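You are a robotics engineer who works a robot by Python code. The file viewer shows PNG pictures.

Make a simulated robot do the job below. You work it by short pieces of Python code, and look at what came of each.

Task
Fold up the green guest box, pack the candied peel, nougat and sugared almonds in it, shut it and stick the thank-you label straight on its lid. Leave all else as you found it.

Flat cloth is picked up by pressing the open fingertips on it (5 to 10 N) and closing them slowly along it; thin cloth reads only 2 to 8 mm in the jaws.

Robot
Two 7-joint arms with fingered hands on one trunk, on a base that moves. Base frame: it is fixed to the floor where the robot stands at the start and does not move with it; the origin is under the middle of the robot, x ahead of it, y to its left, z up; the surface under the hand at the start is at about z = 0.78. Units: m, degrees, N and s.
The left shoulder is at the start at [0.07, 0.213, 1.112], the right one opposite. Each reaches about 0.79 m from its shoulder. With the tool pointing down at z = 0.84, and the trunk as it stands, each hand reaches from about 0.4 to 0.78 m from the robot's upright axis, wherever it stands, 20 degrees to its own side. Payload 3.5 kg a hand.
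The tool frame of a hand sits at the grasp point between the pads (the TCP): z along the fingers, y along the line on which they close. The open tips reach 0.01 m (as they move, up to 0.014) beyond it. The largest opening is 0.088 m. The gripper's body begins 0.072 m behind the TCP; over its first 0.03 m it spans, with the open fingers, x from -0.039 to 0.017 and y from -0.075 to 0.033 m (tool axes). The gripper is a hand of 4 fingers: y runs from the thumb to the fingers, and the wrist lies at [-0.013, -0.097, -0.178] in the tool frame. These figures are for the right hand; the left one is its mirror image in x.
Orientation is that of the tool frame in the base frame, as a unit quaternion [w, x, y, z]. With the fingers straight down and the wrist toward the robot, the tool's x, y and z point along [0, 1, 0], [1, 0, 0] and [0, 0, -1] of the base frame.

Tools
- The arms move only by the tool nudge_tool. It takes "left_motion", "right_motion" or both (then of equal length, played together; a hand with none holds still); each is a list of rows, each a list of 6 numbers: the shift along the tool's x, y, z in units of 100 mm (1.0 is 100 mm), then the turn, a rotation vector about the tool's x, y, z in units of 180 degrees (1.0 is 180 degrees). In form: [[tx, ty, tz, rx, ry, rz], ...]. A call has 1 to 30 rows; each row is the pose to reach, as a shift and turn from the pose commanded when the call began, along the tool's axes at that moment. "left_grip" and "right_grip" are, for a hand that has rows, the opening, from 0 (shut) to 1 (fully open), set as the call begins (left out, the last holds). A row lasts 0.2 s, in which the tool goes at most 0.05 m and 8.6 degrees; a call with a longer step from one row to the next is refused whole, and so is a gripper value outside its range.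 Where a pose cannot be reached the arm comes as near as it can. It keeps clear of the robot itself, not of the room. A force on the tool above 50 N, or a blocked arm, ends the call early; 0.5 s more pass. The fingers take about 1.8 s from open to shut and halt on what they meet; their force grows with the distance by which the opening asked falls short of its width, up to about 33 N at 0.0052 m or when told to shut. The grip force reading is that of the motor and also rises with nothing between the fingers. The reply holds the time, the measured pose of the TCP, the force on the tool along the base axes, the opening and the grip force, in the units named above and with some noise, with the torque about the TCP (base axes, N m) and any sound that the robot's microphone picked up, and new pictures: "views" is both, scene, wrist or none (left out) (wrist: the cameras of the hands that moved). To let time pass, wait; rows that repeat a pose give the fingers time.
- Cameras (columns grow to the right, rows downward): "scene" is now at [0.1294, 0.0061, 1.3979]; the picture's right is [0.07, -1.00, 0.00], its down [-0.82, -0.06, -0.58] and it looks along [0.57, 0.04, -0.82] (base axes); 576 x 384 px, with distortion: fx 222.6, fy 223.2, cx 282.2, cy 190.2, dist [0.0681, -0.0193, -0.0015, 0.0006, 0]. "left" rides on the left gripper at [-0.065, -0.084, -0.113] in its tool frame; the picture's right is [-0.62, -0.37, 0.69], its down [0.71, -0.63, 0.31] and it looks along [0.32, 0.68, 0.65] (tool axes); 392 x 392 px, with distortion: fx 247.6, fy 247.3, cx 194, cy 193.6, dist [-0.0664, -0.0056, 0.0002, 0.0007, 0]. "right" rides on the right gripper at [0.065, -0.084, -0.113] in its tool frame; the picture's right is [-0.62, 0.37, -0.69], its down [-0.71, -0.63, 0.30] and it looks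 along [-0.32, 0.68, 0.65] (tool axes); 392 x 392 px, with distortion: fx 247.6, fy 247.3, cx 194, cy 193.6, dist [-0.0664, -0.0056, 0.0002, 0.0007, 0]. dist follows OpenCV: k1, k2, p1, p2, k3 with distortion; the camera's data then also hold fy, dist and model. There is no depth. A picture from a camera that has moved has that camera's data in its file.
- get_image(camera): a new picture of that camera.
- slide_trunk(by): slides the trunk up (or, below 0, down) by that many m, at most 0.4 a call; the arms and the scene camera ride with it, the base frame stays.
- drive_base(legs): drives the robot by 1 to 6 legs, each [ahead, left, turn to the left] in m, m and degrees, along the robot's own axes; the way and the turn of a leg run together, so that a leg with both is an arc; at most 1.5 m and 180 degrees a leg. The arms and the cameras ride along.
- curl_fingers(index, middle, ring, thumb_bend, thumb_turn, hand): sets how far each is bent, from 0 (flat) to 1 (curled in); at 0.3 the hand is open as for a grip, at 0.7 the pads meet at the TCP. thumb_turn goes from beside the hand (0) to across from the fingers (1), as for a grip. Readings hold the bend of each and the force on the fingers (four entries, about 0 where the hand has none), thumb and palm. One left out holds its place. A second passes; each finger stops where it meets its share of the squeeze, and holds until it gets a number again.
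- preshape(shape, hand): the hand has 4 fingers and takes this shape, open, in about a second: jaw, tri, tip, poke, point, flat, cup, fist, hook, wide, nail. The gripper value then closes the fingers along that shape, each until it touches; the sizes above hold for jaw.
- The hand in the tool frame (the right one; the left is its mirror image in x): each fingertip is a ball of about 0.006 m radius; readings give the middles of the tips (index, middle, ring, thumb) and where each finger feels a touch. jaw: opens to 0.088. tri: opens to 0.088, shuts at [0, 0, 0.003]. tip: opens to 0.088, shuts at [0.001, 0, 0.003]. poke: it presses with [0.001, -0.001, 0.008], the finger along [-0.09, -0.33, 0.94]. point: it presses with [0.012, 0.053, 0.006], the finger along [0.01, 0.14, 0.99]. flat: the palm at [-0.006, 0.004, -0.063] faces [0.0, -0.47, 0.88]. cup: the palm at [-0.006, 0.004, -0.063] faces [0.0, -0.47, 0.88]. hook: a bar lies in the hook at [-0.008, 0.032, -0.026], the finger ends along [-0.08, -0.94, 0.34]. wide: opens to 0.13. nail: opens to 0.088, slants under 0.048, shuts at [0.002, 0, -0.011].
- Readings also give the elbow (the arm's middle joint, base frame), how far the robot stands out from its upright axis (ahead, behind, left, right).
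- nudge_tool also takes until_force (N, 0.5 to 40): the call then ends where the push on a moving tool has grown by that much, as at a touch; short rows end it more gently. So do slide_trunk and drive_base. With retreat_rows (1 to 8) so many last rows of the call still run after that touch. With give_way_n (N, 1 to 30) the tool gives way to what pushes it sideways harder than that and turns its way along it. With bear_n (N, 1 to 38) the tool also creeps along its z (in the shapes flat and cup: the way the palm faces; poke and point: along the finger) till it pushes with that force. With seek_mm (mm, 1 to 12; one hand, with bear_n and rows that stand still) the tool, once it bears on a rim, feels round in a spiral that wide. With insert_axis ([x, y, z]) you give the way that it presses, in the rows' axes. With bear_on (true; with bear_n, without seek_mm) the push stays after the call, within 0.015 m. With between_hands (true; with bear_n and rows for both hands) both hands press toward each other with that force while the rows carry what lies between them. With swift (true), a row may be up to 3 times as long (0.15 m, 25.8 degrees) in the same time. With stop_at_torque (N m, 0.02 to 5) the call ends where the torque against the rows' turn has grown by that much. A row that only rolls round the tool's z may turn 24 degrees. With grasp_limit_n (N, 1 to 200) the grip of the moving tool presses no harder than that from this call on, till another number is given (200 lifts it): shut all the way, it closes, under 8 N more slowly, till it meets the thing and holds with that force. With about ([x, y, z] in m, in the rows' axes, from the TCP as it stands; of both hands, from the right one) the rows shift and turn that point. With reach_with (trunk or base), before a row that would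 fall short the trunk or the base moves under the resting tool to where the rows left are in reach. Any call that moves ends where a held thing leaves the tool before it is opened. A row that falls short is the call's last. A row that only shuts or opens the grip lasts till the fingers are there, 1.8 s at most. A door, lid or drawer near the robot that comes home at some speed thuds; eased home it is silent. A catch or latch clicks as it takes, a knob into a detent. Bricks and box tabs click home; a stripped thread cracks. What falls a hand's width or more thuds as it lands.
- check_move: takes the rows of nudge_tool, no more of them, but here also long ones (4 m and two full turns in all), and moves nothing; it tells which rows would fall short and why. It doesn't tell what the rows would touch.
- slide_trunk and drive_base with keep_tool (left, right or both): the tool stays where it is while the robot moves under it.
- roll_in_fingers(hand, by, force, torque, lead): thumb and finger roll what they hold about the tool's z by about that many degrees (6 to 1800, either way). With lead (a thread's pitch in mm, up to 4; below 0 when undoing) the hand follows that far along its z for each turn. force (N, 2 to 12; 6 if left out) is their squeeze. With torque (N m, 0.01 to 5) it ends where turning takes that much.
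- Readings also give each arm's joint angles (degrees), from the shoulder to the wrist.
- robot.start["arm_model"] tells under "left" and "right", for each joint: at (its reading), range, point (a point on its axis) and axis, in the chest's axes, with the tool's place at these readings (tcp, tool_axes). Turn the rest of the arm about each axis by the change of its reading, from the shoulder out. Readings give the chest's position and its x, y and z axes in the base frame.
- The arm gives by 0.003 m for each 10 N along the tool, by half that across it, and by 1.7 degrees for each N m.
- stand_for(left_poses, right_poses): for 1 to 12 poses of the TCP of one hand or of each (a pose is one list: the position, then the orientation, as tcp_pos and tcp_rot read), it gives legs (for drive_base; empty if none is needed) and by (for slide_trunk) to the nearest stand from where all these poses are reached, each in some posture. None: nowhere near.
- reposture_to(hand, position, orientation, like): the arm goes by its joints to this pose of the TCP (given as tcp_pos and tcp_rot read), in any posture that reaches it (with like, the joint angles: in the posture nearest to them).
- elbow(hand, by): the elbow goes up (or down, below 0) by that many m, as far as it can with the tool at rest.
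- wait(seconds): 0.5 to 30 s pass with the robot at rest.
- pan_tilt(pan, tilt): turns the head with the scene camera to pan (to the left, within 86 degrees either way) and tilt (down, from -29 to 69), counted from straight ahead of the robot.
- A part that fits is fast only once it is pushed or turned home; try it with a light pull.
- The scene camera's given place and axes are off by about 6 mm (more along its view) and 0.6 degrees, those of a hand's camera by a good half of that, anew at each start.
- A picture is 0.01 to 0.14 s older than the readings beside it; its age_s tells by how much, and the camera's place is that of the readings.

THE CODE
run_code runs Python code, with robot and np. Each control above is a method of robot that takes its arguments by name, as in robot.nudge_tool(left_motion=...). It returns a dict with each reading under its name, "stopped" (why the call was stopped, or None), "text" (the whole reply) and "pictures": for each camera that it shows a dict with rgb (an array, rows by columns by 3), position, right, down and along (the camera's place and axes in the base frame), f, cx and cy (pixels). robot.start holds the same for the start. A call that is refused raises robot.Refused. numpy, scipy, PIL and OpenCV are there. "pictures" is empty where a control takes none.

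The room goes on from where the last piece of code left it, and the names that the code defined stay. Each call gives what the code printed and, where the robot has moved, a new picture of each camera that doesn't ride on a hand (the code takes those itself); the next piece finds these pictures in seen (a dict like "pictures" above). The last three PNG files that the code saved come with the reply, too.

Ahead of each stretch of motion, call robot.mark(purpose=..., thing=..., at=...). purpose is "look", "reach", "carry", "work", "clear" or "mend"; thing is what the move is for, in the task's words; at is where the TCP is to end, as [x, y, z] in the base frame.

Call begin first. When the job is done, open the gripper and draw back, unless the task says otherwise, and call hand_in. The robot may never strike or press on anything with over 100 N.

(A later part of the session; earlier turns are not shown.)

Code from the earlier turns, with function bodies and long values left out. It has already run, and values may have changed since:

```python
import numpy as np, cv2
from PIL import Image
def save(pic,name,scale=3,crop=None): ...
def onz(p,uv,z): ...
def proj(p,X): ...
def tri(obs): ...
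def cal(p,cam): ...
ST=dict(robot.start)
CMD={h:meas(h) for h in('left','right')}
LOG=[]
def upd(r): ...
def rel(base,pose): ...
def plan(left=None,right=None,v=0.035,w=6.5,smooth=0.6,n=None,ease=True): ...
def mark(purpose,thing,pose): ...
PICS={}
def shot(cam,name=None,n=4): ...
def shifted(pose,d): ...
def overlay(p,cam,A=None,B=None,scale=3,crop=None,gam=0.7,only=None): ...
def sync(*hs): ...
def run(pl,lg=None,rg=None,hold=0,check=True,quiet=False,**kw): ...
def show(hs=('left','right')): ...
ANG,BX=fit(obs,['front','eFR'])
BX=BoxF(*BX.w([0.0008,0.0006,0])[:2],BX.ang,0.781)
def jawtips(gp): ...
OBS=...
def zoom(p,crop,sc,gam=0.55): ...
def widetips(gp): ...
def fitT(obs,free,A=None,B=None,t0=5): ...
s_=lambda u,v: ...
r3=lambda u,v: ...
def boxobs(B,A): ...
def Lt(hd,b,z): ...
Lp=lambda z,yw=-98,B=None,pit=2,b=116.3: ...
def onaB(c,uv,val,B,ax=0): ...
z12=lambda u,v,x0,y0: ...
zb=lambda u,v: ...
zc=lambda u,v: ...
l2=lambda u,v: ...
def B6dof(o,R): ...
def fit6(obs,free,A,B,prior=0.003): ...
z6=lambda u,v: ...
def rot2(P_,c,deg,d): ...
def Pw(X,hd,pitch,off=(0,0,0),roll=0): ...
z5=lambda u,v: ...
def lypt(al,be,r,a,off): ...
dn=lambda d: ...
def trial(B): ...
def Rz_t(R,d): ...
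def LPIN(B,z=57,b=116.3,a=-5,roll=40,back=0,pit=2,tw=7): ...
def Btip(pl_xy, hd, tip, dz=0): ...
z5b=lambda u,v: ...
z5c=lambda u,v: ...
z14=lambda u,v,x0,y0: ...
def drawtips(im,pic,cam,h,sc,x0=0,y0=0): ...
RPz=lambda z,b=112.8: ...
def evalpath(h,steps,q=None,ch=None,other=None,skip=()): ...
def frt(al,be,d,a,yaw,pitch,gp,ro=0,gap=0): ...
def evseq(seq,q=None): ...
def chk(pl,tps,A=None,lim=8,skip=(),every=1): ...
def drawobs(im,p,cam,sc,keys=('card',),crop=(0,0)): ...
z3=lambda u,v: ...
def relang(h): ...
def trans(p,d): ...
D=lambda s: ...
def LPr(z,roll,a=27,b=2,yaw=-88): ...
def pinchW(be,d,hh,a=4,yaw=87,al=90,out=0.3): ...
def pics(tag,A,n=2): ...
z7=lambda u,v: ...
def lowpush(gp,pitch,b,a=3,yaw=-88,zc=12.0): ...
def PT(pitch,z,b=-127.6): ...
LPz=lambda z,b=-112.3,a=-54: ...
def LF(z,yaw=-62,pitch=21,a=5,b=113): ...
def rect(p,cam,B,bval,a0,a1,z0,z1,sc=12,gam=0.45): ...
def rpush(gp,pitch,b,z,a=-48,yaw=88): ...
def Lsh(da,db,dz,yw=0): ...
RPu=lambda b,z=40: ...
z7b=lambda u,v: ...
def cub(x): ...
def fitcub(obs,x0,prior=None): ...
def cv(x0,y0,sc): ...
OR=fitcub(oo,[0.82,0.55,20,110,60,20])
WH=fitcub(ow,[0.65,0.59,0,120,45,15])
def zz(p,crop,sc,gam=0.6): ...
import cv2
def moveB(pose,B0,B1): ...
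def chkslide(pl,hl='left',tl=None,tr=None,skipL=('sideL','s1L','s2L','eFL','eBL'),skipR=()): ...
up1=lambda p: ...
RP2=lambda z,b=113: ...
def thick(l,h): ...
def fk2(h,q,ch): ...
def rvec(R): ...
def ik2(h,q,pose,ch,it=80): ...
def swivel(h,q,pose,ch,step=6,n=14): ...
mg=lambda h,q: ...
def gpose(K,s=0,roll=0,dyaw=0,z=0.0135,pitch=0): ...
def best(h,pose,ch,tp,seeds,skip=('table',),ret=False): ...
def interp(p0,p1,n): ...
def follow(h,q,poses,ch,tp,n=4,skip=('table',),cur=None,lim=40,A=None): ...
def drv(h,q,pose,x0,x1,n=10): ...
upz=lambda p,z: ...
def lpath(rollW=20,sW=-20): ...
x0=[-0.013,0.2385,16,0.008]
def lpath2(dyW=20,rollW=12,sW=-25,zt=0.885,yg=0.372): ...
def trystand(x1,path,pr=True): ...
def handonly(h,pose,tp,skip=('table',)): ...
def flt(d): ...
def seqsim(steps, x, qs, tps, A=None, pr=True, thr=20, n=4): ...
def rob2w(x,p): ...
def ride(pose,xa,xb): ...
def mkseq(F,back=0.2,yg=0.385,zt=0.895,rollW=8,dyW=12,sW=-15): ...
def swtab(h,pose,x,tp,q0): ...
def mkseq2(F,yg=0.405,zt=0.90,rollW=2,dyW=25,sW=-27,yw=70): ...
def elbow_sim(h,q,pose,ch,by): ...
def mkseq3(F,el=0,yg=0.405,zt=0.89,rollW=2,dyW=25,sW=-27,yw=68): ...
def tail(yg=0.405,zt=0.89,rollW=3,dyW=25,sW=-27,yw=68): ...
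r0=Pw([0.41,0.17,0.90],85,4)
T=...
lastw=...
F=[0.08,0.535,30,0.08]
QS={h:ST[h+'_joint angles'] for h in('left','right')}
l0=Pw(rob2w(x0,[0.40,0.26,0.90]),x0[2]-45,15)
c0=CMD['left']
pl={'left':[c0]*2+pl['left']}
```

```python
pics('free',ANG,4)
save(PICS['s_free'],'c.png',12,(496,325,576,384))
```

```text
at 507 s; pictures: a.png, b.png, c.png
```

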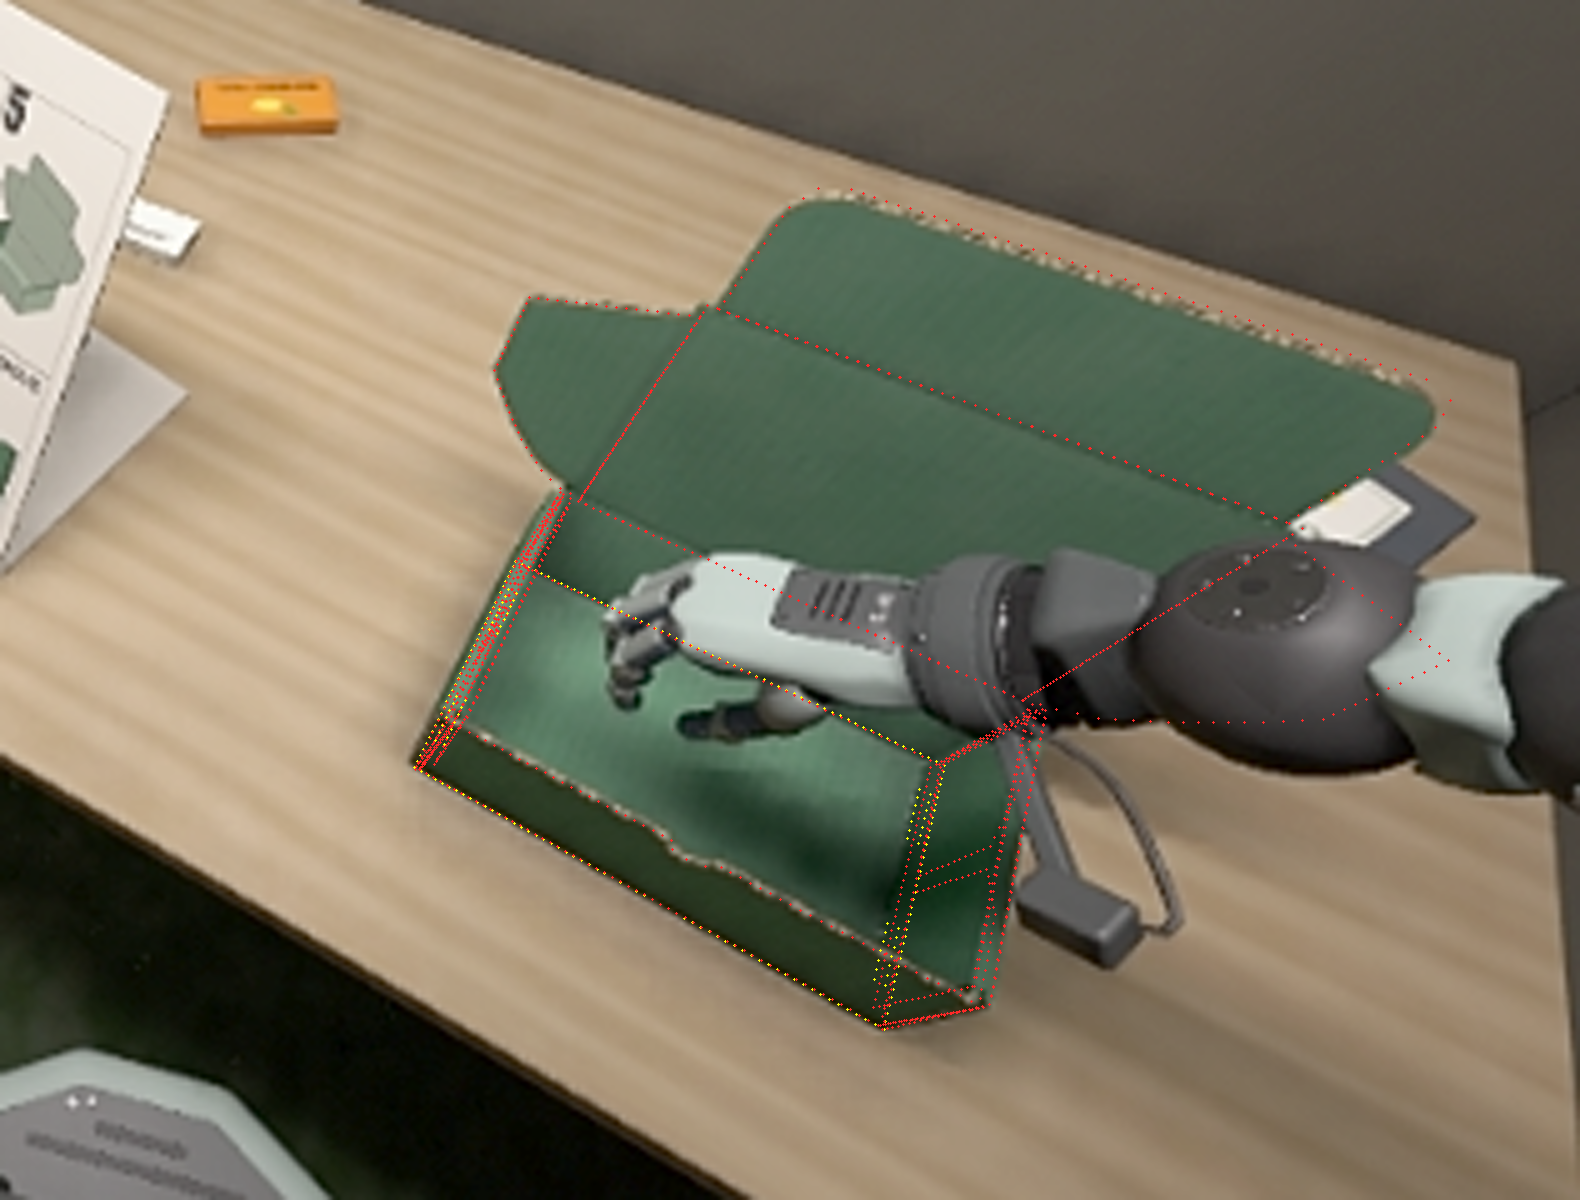

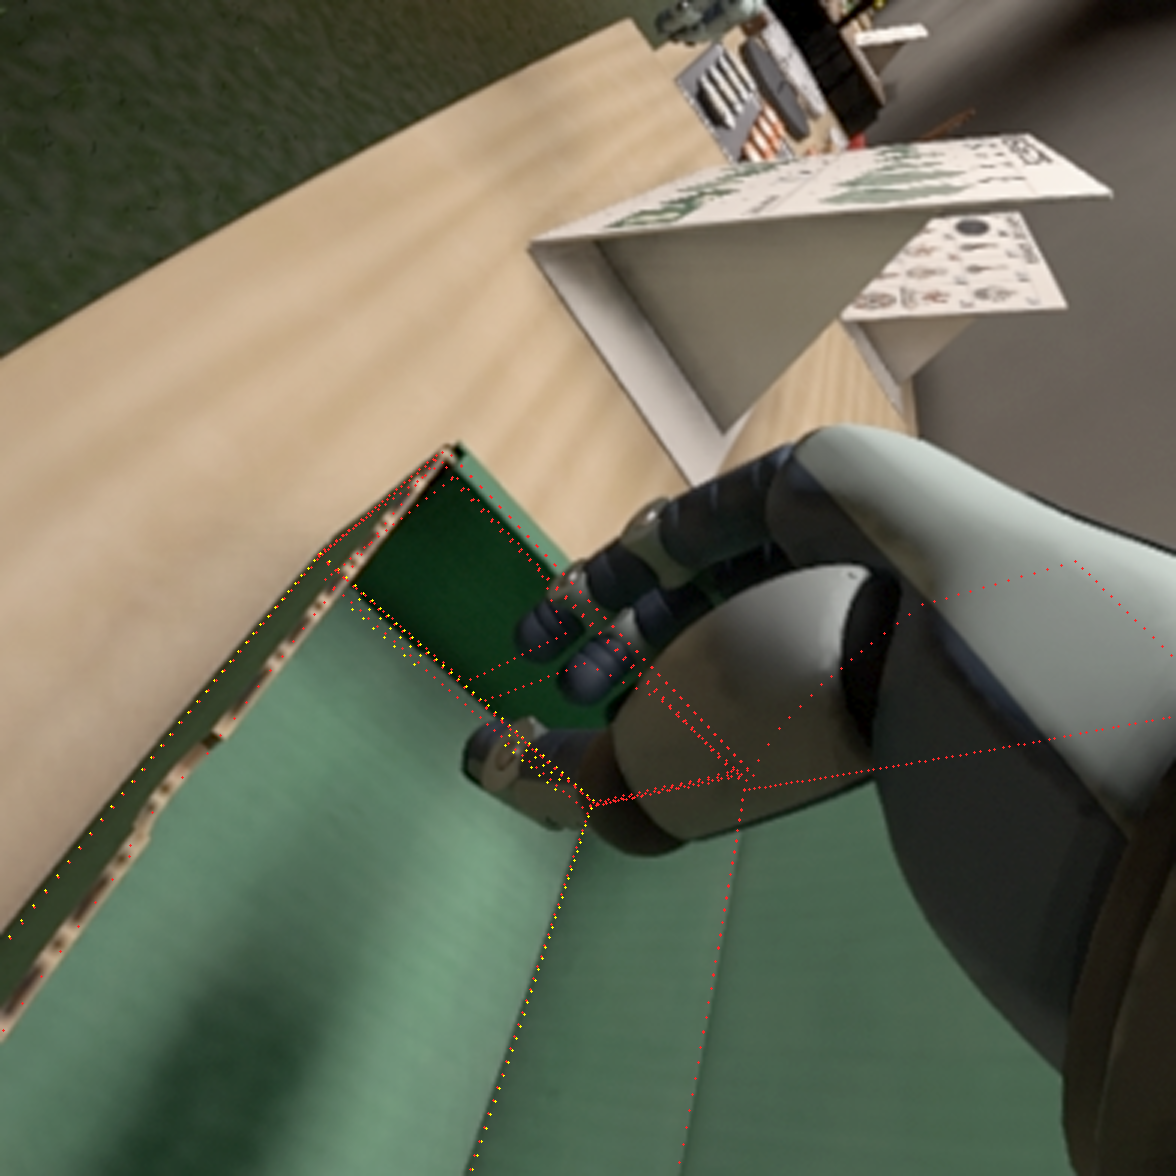

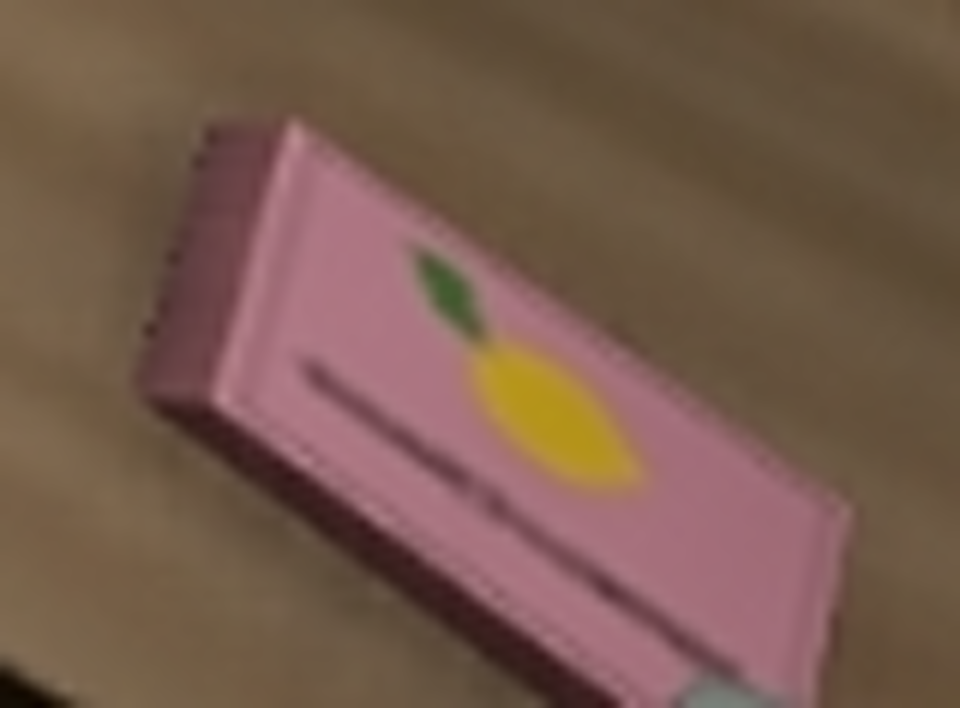

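```python
k=cv(496,325,12)
PK=fitcub([(PICS['s_free'],'scene',(1,1,1),k(296,120)),(PICS['s_free'],'scene',(-1,1,1),k(215,402)),(PICS['s_free'],'scene',(1,-1,1),k(852,512)),(PICS['s_free'],'scene',(1,1,0),k(205,126)),(PICS['s_free'],'scene',(-1,1,0),k(140,392))],[0.338,-0.183,-12,82,55,20])
def pose_now(): return list(ST['robot x, y, heading'])+[ST['chest position'][2]-1.112]
def leg(xa,xb):
    d=np.array(xb[:2])-np.array(xa[:2]); t=xb[2]-xa[2]; m=np.radians(xa[2]+t/2); f=np.sinc(t/360)
    return [float(round((d[0]*np.cos(m)+d[1]*np.sin(m))/f,4)),float(round((-d[0]*np.sin(m)+d[1]*np.cos(m))/f,4)),float(round(t,2))]
QS={h:ST[h+'_joint angles'] for h in('left','right')}; xn=pose_now(); print(xn)
T_=tail()
o=seqsim([('tr','keepR',xn[:3]+F[3:]),('side','keepR',F)]+[(nm,'arm',{'right':p}) for nm,p in T_],xn,QS,{'left':jawtips(0.35),'right':widetips(0.53)},thr=20,n=3)
print([(nm,q['right'].round().astype(int).tolist()) for nm,w,q,c in o if nm in('side','O','W','PW')], leg(xn,F))
```

```text
[  0.3377  -0.1833 -10.7111  84.0304  52.7059  17.0449] [0.3 0.2 0.1 0.4 0.4]
[-0.013, 0.2384, 16.0, 0.006999999999999895]
   ent.r 28 tuck/fore1 m10 | ent.r 22 tuck/fore1 m10 | ovB.r 17 tuck/fore1 m17 | PO.r 6 s2L/ring1 m20 | up.r 6 s2L/ring1 m15 | m.r 18 s1L/mid3 m17 | ent.r 28 tuck/fore1 m10 | W.r 16 card/fore m32 | ent.r 21 tuck/fore1 m10 | ovB.r 17 tuck/fore1 m9 | PW.r 11 lid/fore1 m11
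[('side', [148, 61, -95, 104, -73, -40, -121]), ('O', [86, 20, 1, 39, -16, -13, -13]), ('W', [108, 10, -4, 99, -8, 27, -7]), ('PW', [137, 80, -69, 73, -63, -40, -115])] [0.202, 0.2373, 14.0]
at 507 s; pictures: none, as the robot has not moved
```

```python
GO=gpose(OR,-6,2)
mark('reach','candied peel',GO)
r=robot.slide_trunk(by=0.072,keep_tool='right'); upd(r); print(r['stopped'])
r=robot.drive_base(legs=[leg(pose_now(),F)],keep_tool='right'); upd(r); sync(); show(); print(pose_now(),ST['stands out'])
```

```text
None
t 515.8 stopped: None
  !! ['stops so far: 1']
  left tcp [-177.2  833.1  193.3] err [0. 0. 0.] F [ 0.7  0.4 -0.9] mF None w 0.0309 ff [0.1, 0.0, 0.0, 0.1, 0.1, 0.0] q [ 128.   96.   48.  131.   39.   -3. -100.] elb [-0.12  1.02  1.17]
     tips [[-158.2, 823.4, 196.2], [-154.9, 837.6, 195.4], [-150.5, 850.5, 199.3], [-197.3, 837.7, 185.8]] touch None
  right tcp [-42.5  46.7 118.8] err [0. 0. 0.] F [0.8 1.  0.8] mF None w 0.0158 ff [0.0, 0.0, 0.0, 0.0, 0.0, 0.0] q [ 145.   61.  -94.  103.  -76.  -40. -120.] elb [0.44 0.19 1.29]
     tips [[-46.7, 60.5, 116.4], [-33.0, 60.7, 116.4], [-19.3, 59.3, 120.0], [-43.5, 32.5, 115.5]] touch None
[0.0778, 0.5401, 30.2, 0.07739999999999991] [0.453, 0.265, 0.576, 0.638]
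at 516 s; pictures: scene
```

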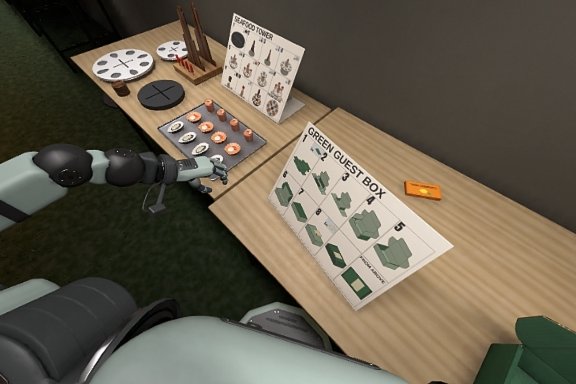

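```python
ps=shot('scene','s_F0',12)
save(ps,'b.png',8,(265,115,460,315))
robot.mark(purpose='look',thing='green guest box',at=[float(v) for v in CMD['right'][0].round(3)])
r=robot.pan_tilt(pan=-52,tilt=56); upd(r)
ps=shot('scene','s_F1',4)
Image.fromarray(overlay(ps,'scene',ANG,BX,3)).save('a.png')
```

```text
at 518 s; pictures: scene, b.png, a.png
```

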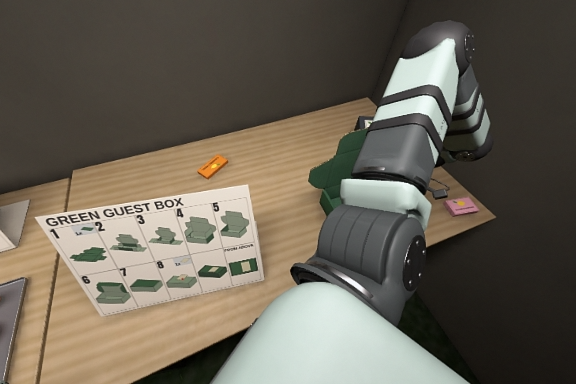

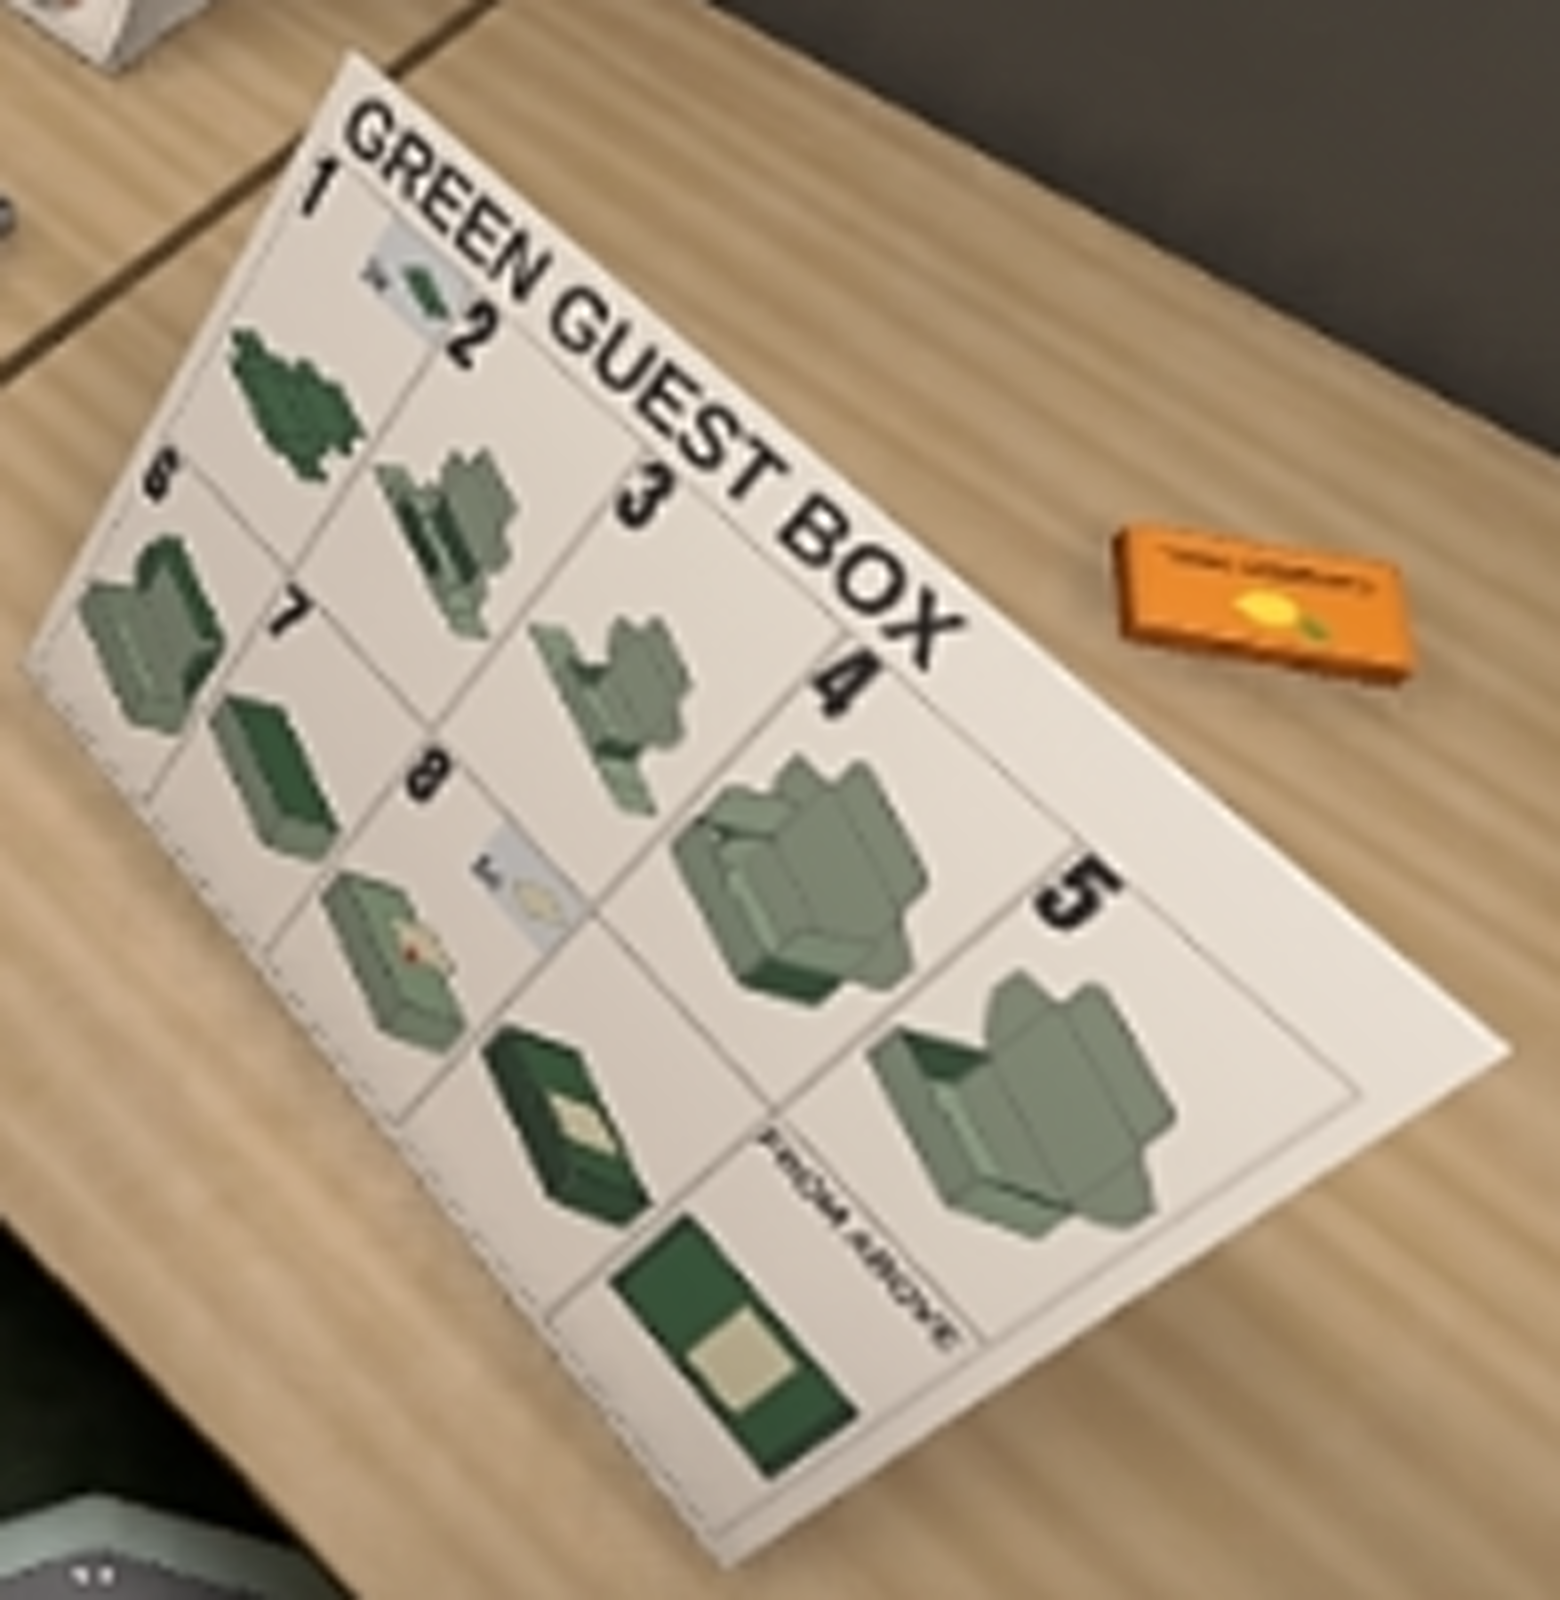

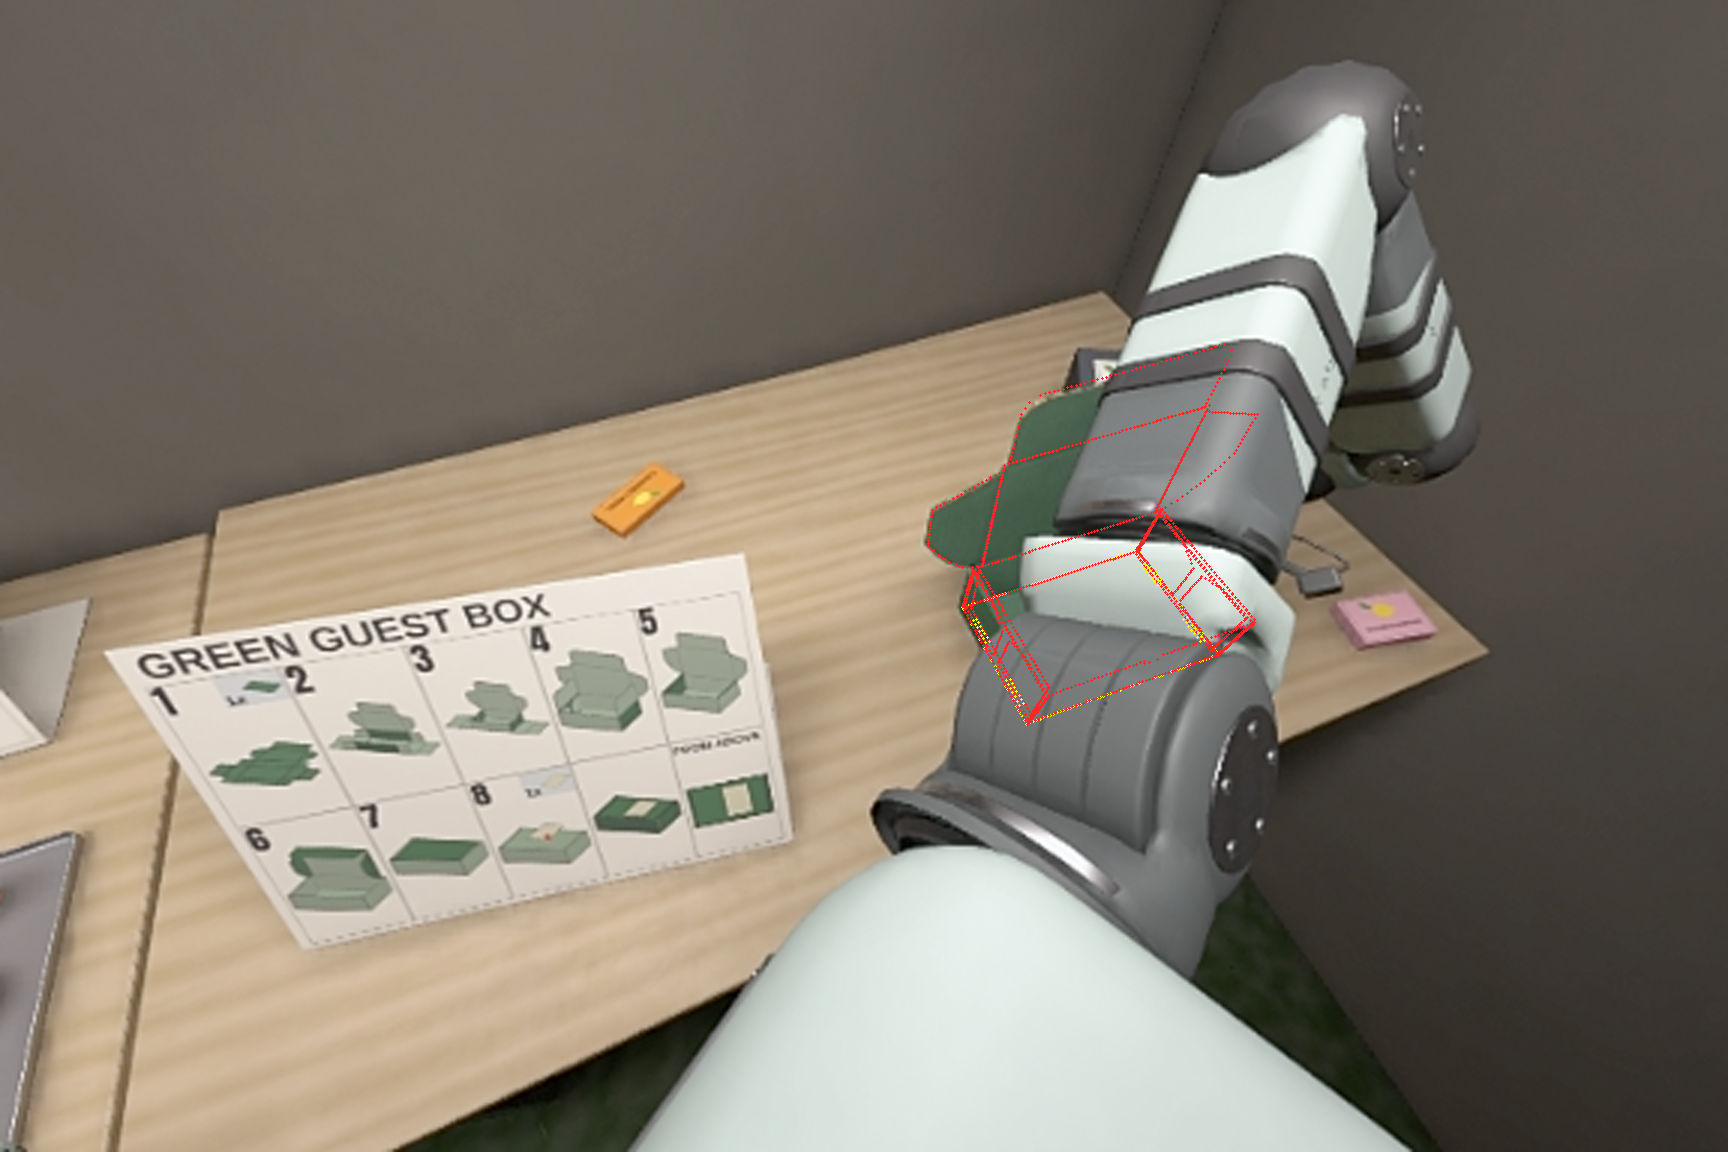

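```python
p0,p1=PICS['s_F0'],shot('scene','s_F1',12); c0_,c1_=cal(p0,'scene'),cal(p1,'scene'); cf=cal(PICS['s_free'],'scene'); crf=cal(PICS['r_free'],'right')
k=cv(265,115,8)
TRc,e=tri([(c0_,k(1513,1047)),(c1_,r3(744,554)),(cf,z5c(169,94)),(crf,r3(1112,195))]); print('TR',TRc.round(4),e)
TLc,e=tri([(c0_,k(350,45)),(c1_,r3(105,651)),(crf,r3(1030,134))]); print('TL',TLc.round(4),e)
BRc=onz(c0_,k(726,1570),0.783)[0]; BLc=onz(c0_,k(18,668),0.783)[0]; print(BRc,onz(c1_,r3(793,839),0.783),BLc,onz(c1_,r3(303,950),0.783))
def rectcard(p,c,W=1680,H=1240,u0=0,u1=1,v0=0,v1=1):
    u,v=np.meshgrid(np.linspace(u0,u1,W),np.linspace(v0,v1,H)); X=(TLc*(1-u[...,None])+TRc*u[...,None])*(1-v[...,None])+(BLc*(1-u[...,None])+BRc*u[...,None])*v[...,None]
    uv=proj(c,X.reshape(-1,3)).reshape(H,W,2).astype(np.float32)
    return cv2.remap(p['rgb'],uv[...,0],uv[...,1],cv2.INTER_CUBIC)
print(np.linalg.norm(TLc-TRc),np.linalg.norm(TRc-BRc))
Image.fromarray(rectcard(p0,c0_,1500,900,0.4,1,0.5,1)).save('a.png')
Image.fromarray(rectcard(p1,c1_,1500,900,0.4,1,0.5,1)).save('b.png')
Image.fromarray(rectcard(p1,c1_,1500,900,0.0,0.6,0.5,1)).save('c.png')
OR2=fitcub([(p0,'scene',(1,1,1),k(1126,523)),(p0,'scene',(1,-1,1),k(1404,557)),(p0,'scene',(-1,-1,1),k(1416,668)),(p0,'scene',(-1,1,1),k(1137,625)),(p0,'scene',(-1,1,0),k(1122,640)),(p0,'scene',(-1,-1,0),k(1401,687)),(p0,'scene',(1,1,0),k(1111,540))],list(OR),prior=0.1); print(OR)
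```

```text
TR [0.5036 0.4867 1.0458] [array([-0.6,  0.6]), array([-0.2, -0.2]), array([-0.2,  0.1]), array([1.1, 0.5])]
TL [0.5784 0.8981 1.0487] [array([0.1, 0.1]), array([-0.4,  0.2]), array([0.1, 0.1])]
[0.35718702 0.51312836 0.783     ] [[0.35761881 0.51529764 0.783     ]] [0.43076347 0.92765291 0.783     ] [[0.43423094 0.93161288 0.783     ]]
0.4181605515260562 0.3019529814800004
[  0.8297   0.5619  32.7233 110.1921  54.9424  14.2905] [0.3 0.6 0.6 0.1 0.2 0.2 0.1]
[  0.83043883   0.56253963  32.22706223 109.92392913  55.07631328
  13.83532735]
at 518 s; pictures: a.png, b.png, c.png
```

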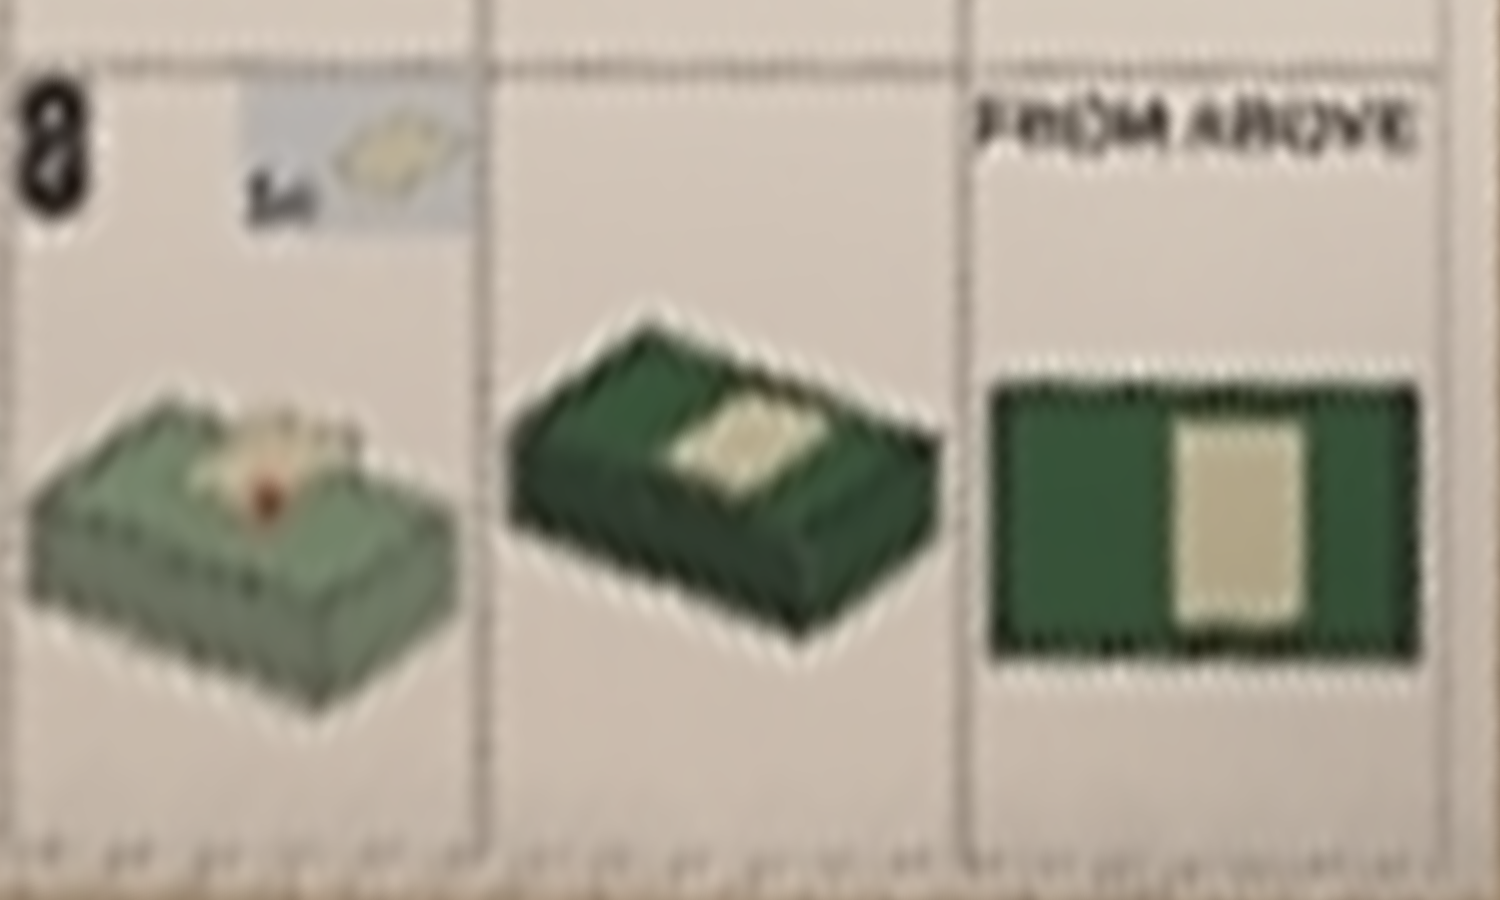

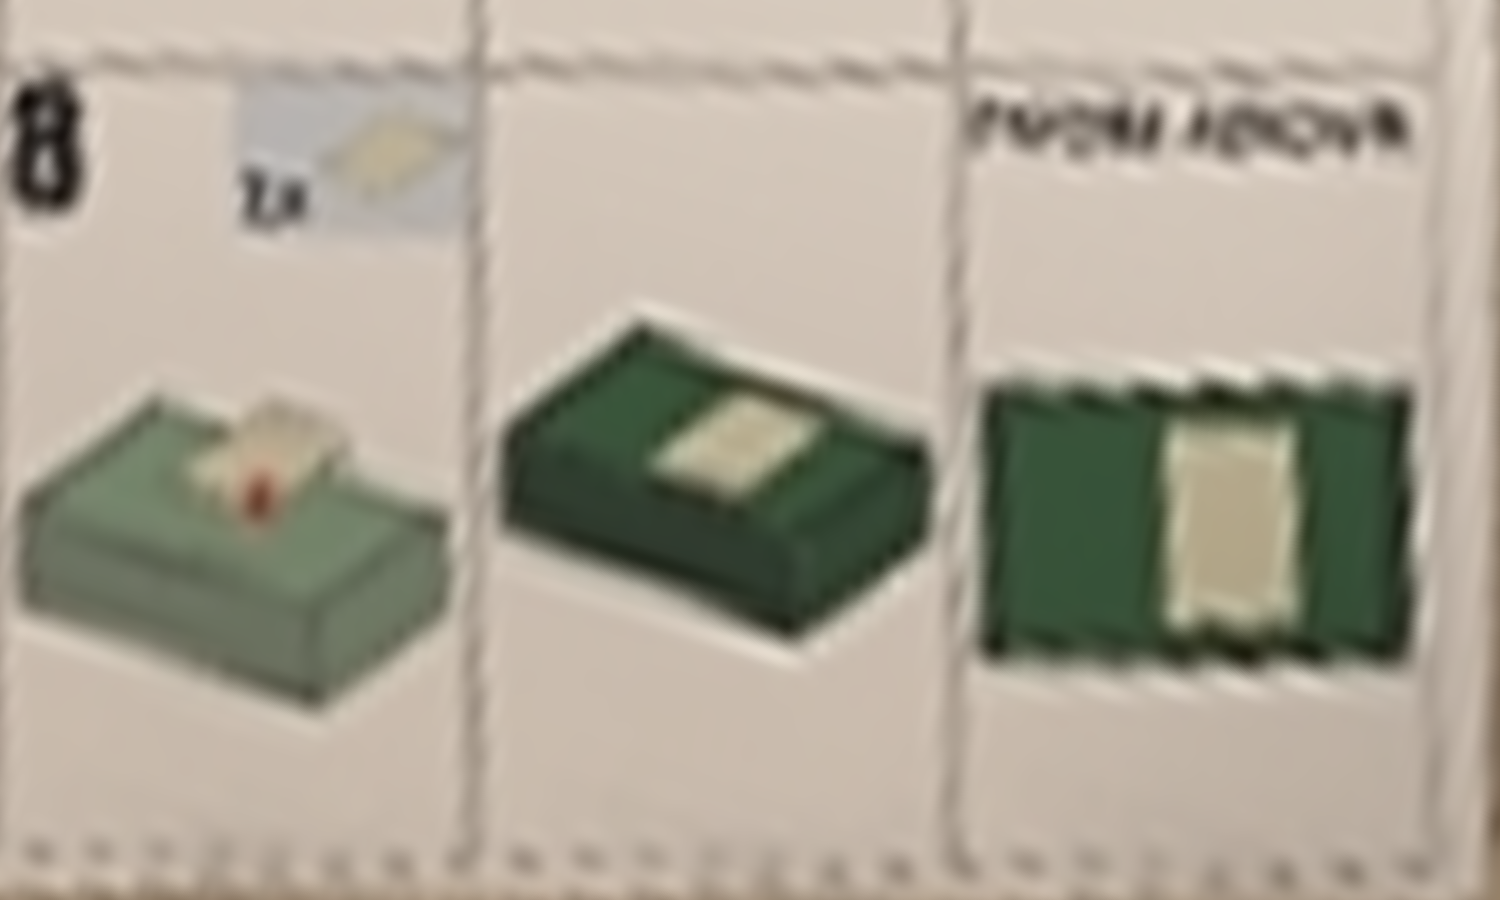

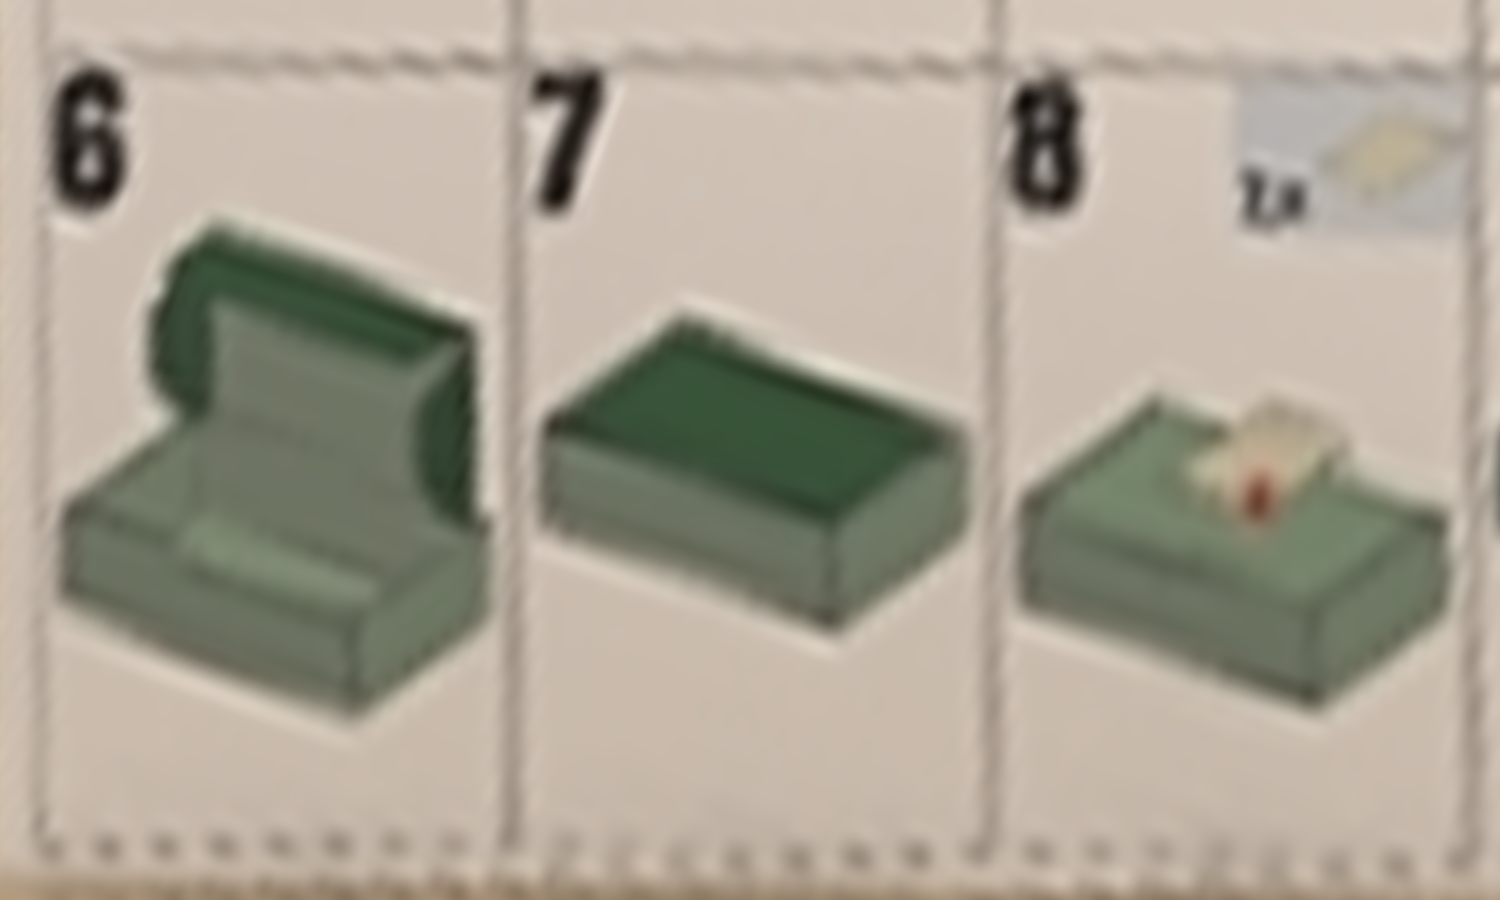

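```python
OBS['card']=[(0.357,0.514,0.781),tuple(TRc),tuple(TLc),(0.432,0.929,0.781)]
OR=(OR+OR2)/2
GO=gpose(OR,-6,1,z=0.0125)
D=dict(tail()); 
pl=plan(right=[D['m'],D['ent'],D['gap'],D['far'],upz(GO,0.045)],v=0.04)
chk(pl,{'left':jawtips(0.35),'right':widetips(0.53)},ANG,lim=25)
print(robot.check_move(right_motion=[[float(z) for z in rel(CMD['right'],p)] for p in pl['right']])['text'])
```

```text
0  r e0.000 mg10 y0.068 | r: 
1  r e0.000 mg12 y0.104 | r: 
2  r e0.000 mg15 y0.141 | r: 
3  r e0.000 mg17 y0.174 | r: 
4  r e0.000 mg13 y0.208 | r: 
5  r e0.000 mg11 y0.238 | r: 
6  r e0.000 mg15 y0.254 | r: wingL/ring_:24
7  r e0.000 mg21 y0.266 | r: tuck/fore1:22 tuck/fore:22
8  r e0.000 mg27 y0.280 | r: 
9  r e0.000 mg32 y0.296 | r: 
10  r e0.000 mg37 y0.315 | r: 
11  r e0.000 mg43 y0.338 | r: 
12  r e0.000 mg45 y0.365 | r: 
13  r e0.000 mg44 y0.394 | r: 
14  r e0.000 mg43 y0.422 | r: 
15  r e0.000 mg41 y0.441 | r: 
16  r e0.000 mg41 y0.446 | r: 
every row is in reach
right fingertips at the last pose, as now bent (base frame): [[0.842, 0.567, 0.835], [0.85, 0.556, 0.835], [0.858, 0.544, 0.838], [0.821, 0.548, 0.836]]
at 518 s; pictures: scene
```

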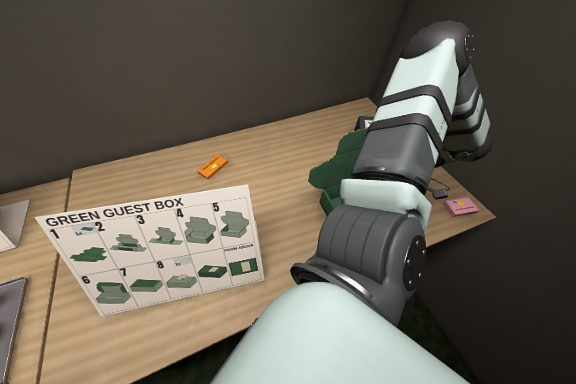

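```python
mark('reach','candied peel',GO)
r=run(pl,rg=0.55)
def drawcub(im,p,cam,K,sc,crop=(0,0),col=(0,255,255)):
    c=cal(p,cam); f=cub(K)
    E=[((sx,-1,z),(sx,1,z)) for sx in(-1,1) for z in(0,1)]+[((-1,sy,z),(1,sy,z)) for sy in(-1,1) for z in(0,1)]+[((sx,sy,0),(sx,sy,1)) for sx in(-1,1) for sy in(-1,1)]
    for a,b in E:
        for u,v in proj(c,np.linspace(f(a),f(b),25 if a[2]==b[2] else 5)):
            if u>-500: cv2.circle(im,(int((u-crop[0]+.5)*sc),int((v-crop[1]+.5)*sc)),1,col,-1)
    return im
pr=shot('right','r_O1',4)
im=zoom(pr,(0,0,392,392),3,0.8); drawcub(im,pr,'right',OR,3); drawcub(im,pr,'right',WH,3); Image.fromarray(im).save('a.png')
```

```text
t 521.4 stopped: None
  !! ['stops so far: 1']
  right tcp [371.5 440.7  57.9] err [-0.2 -1.3 -0.6] F [ 0.7 -0.3 -0.2] mF None w 0.0726 ff [0.0, 0.1, 0.0, 0.0, 0.0, 0.1] q [ 99.  22.   0.  54. -12. -11. -19.] elb [0.54 0.43 1.2 ]
     tips [[403.5, 468.6, 53.7], [412.2, 455.5, 53.9], [420.6, 445.3, 57.0], [336.6, 417.7, 55.5]] touch None
at 521 s; pictures: scene, a.png
```

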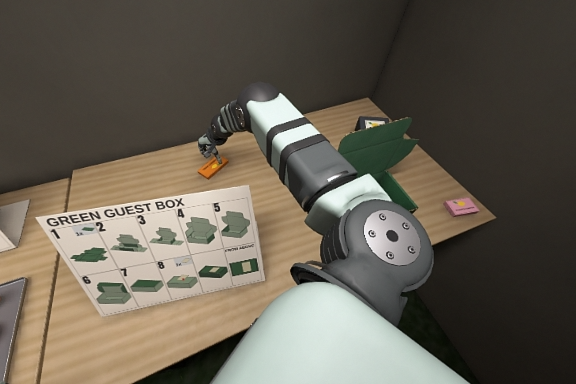

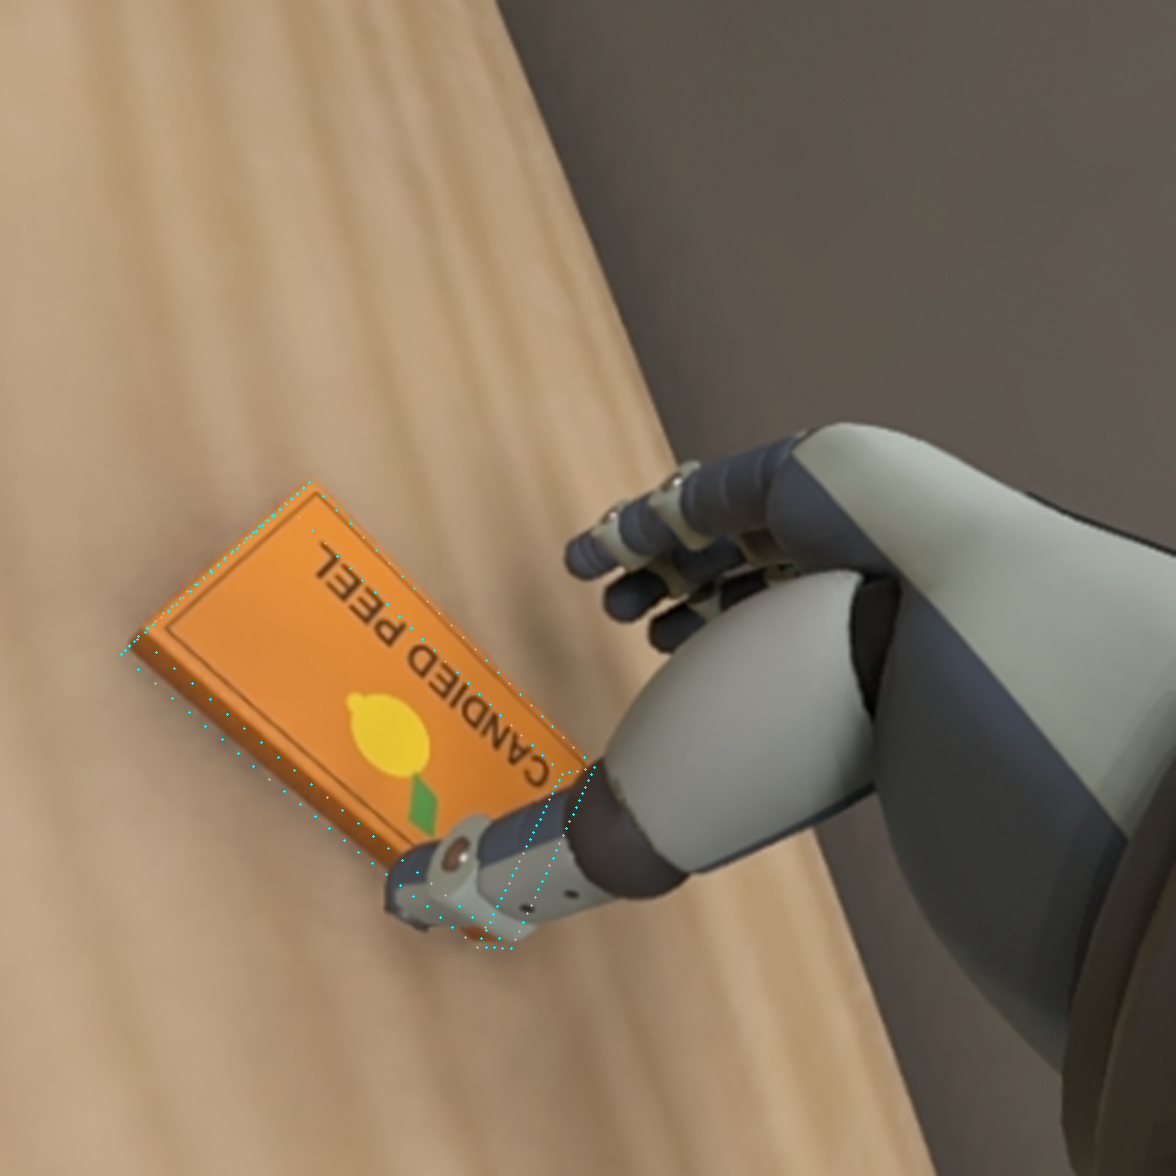

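```python
OR=fitcub([(pr,'right',(1,1,1),r3(314,481)),(pr,'right',(-1,1,1),r3(145,628)),(pr,'right',(-1,1,0),r3(128,648)),(pr,'right',(1,-1,1),r3(597,766)),(pr,'right',(-1,-1,0),r3(484,940))],list(OR),prior=0.6)
GO=gpose(OR,-4,1,z=0.0118)
pl=plan(right=[GO],v=0.02); chk(pl,{'left':jawtips(0.35),'right':widetips(0.55)},ANG,lim=25,skip=('table',))
r=run(pl)
```

```text
[  0.8317   0.5628  32.4058 110.72    54.3581  14.0247] [0.5 0.5 0.2 0.2 0.4]
0  r e0.000 mg45 y0.433 | r: 
1  r e0.000 mg44 y0.434 | r: 
2  r e0.000 mg41 y0.435 | r: 
3  r e0.000 mg39 y0.436 | r: 
t 523.3 stopped: None
  !! ['stops so far: 1']
  right tcp [373.7 443.   13.1] err [ 1.5 -1.1  0.3] F [-0.6 -1.4 -0.1] mF None w 0.0726 ff [0.1, 0.0, 0.1, 0.1, 0.1, 0.0] q [ 88.  22.   3.  43. -13. -12. -18.] elb [0.53 0.43 1.16]
     tips [[405.8, 471.0, 9.1], [414.5, 457.9, 9.3], [422.8, 447.7, 12.4], [338.8, 420.0, 10.5]] touch None
at 523 s; pictures: scene
```

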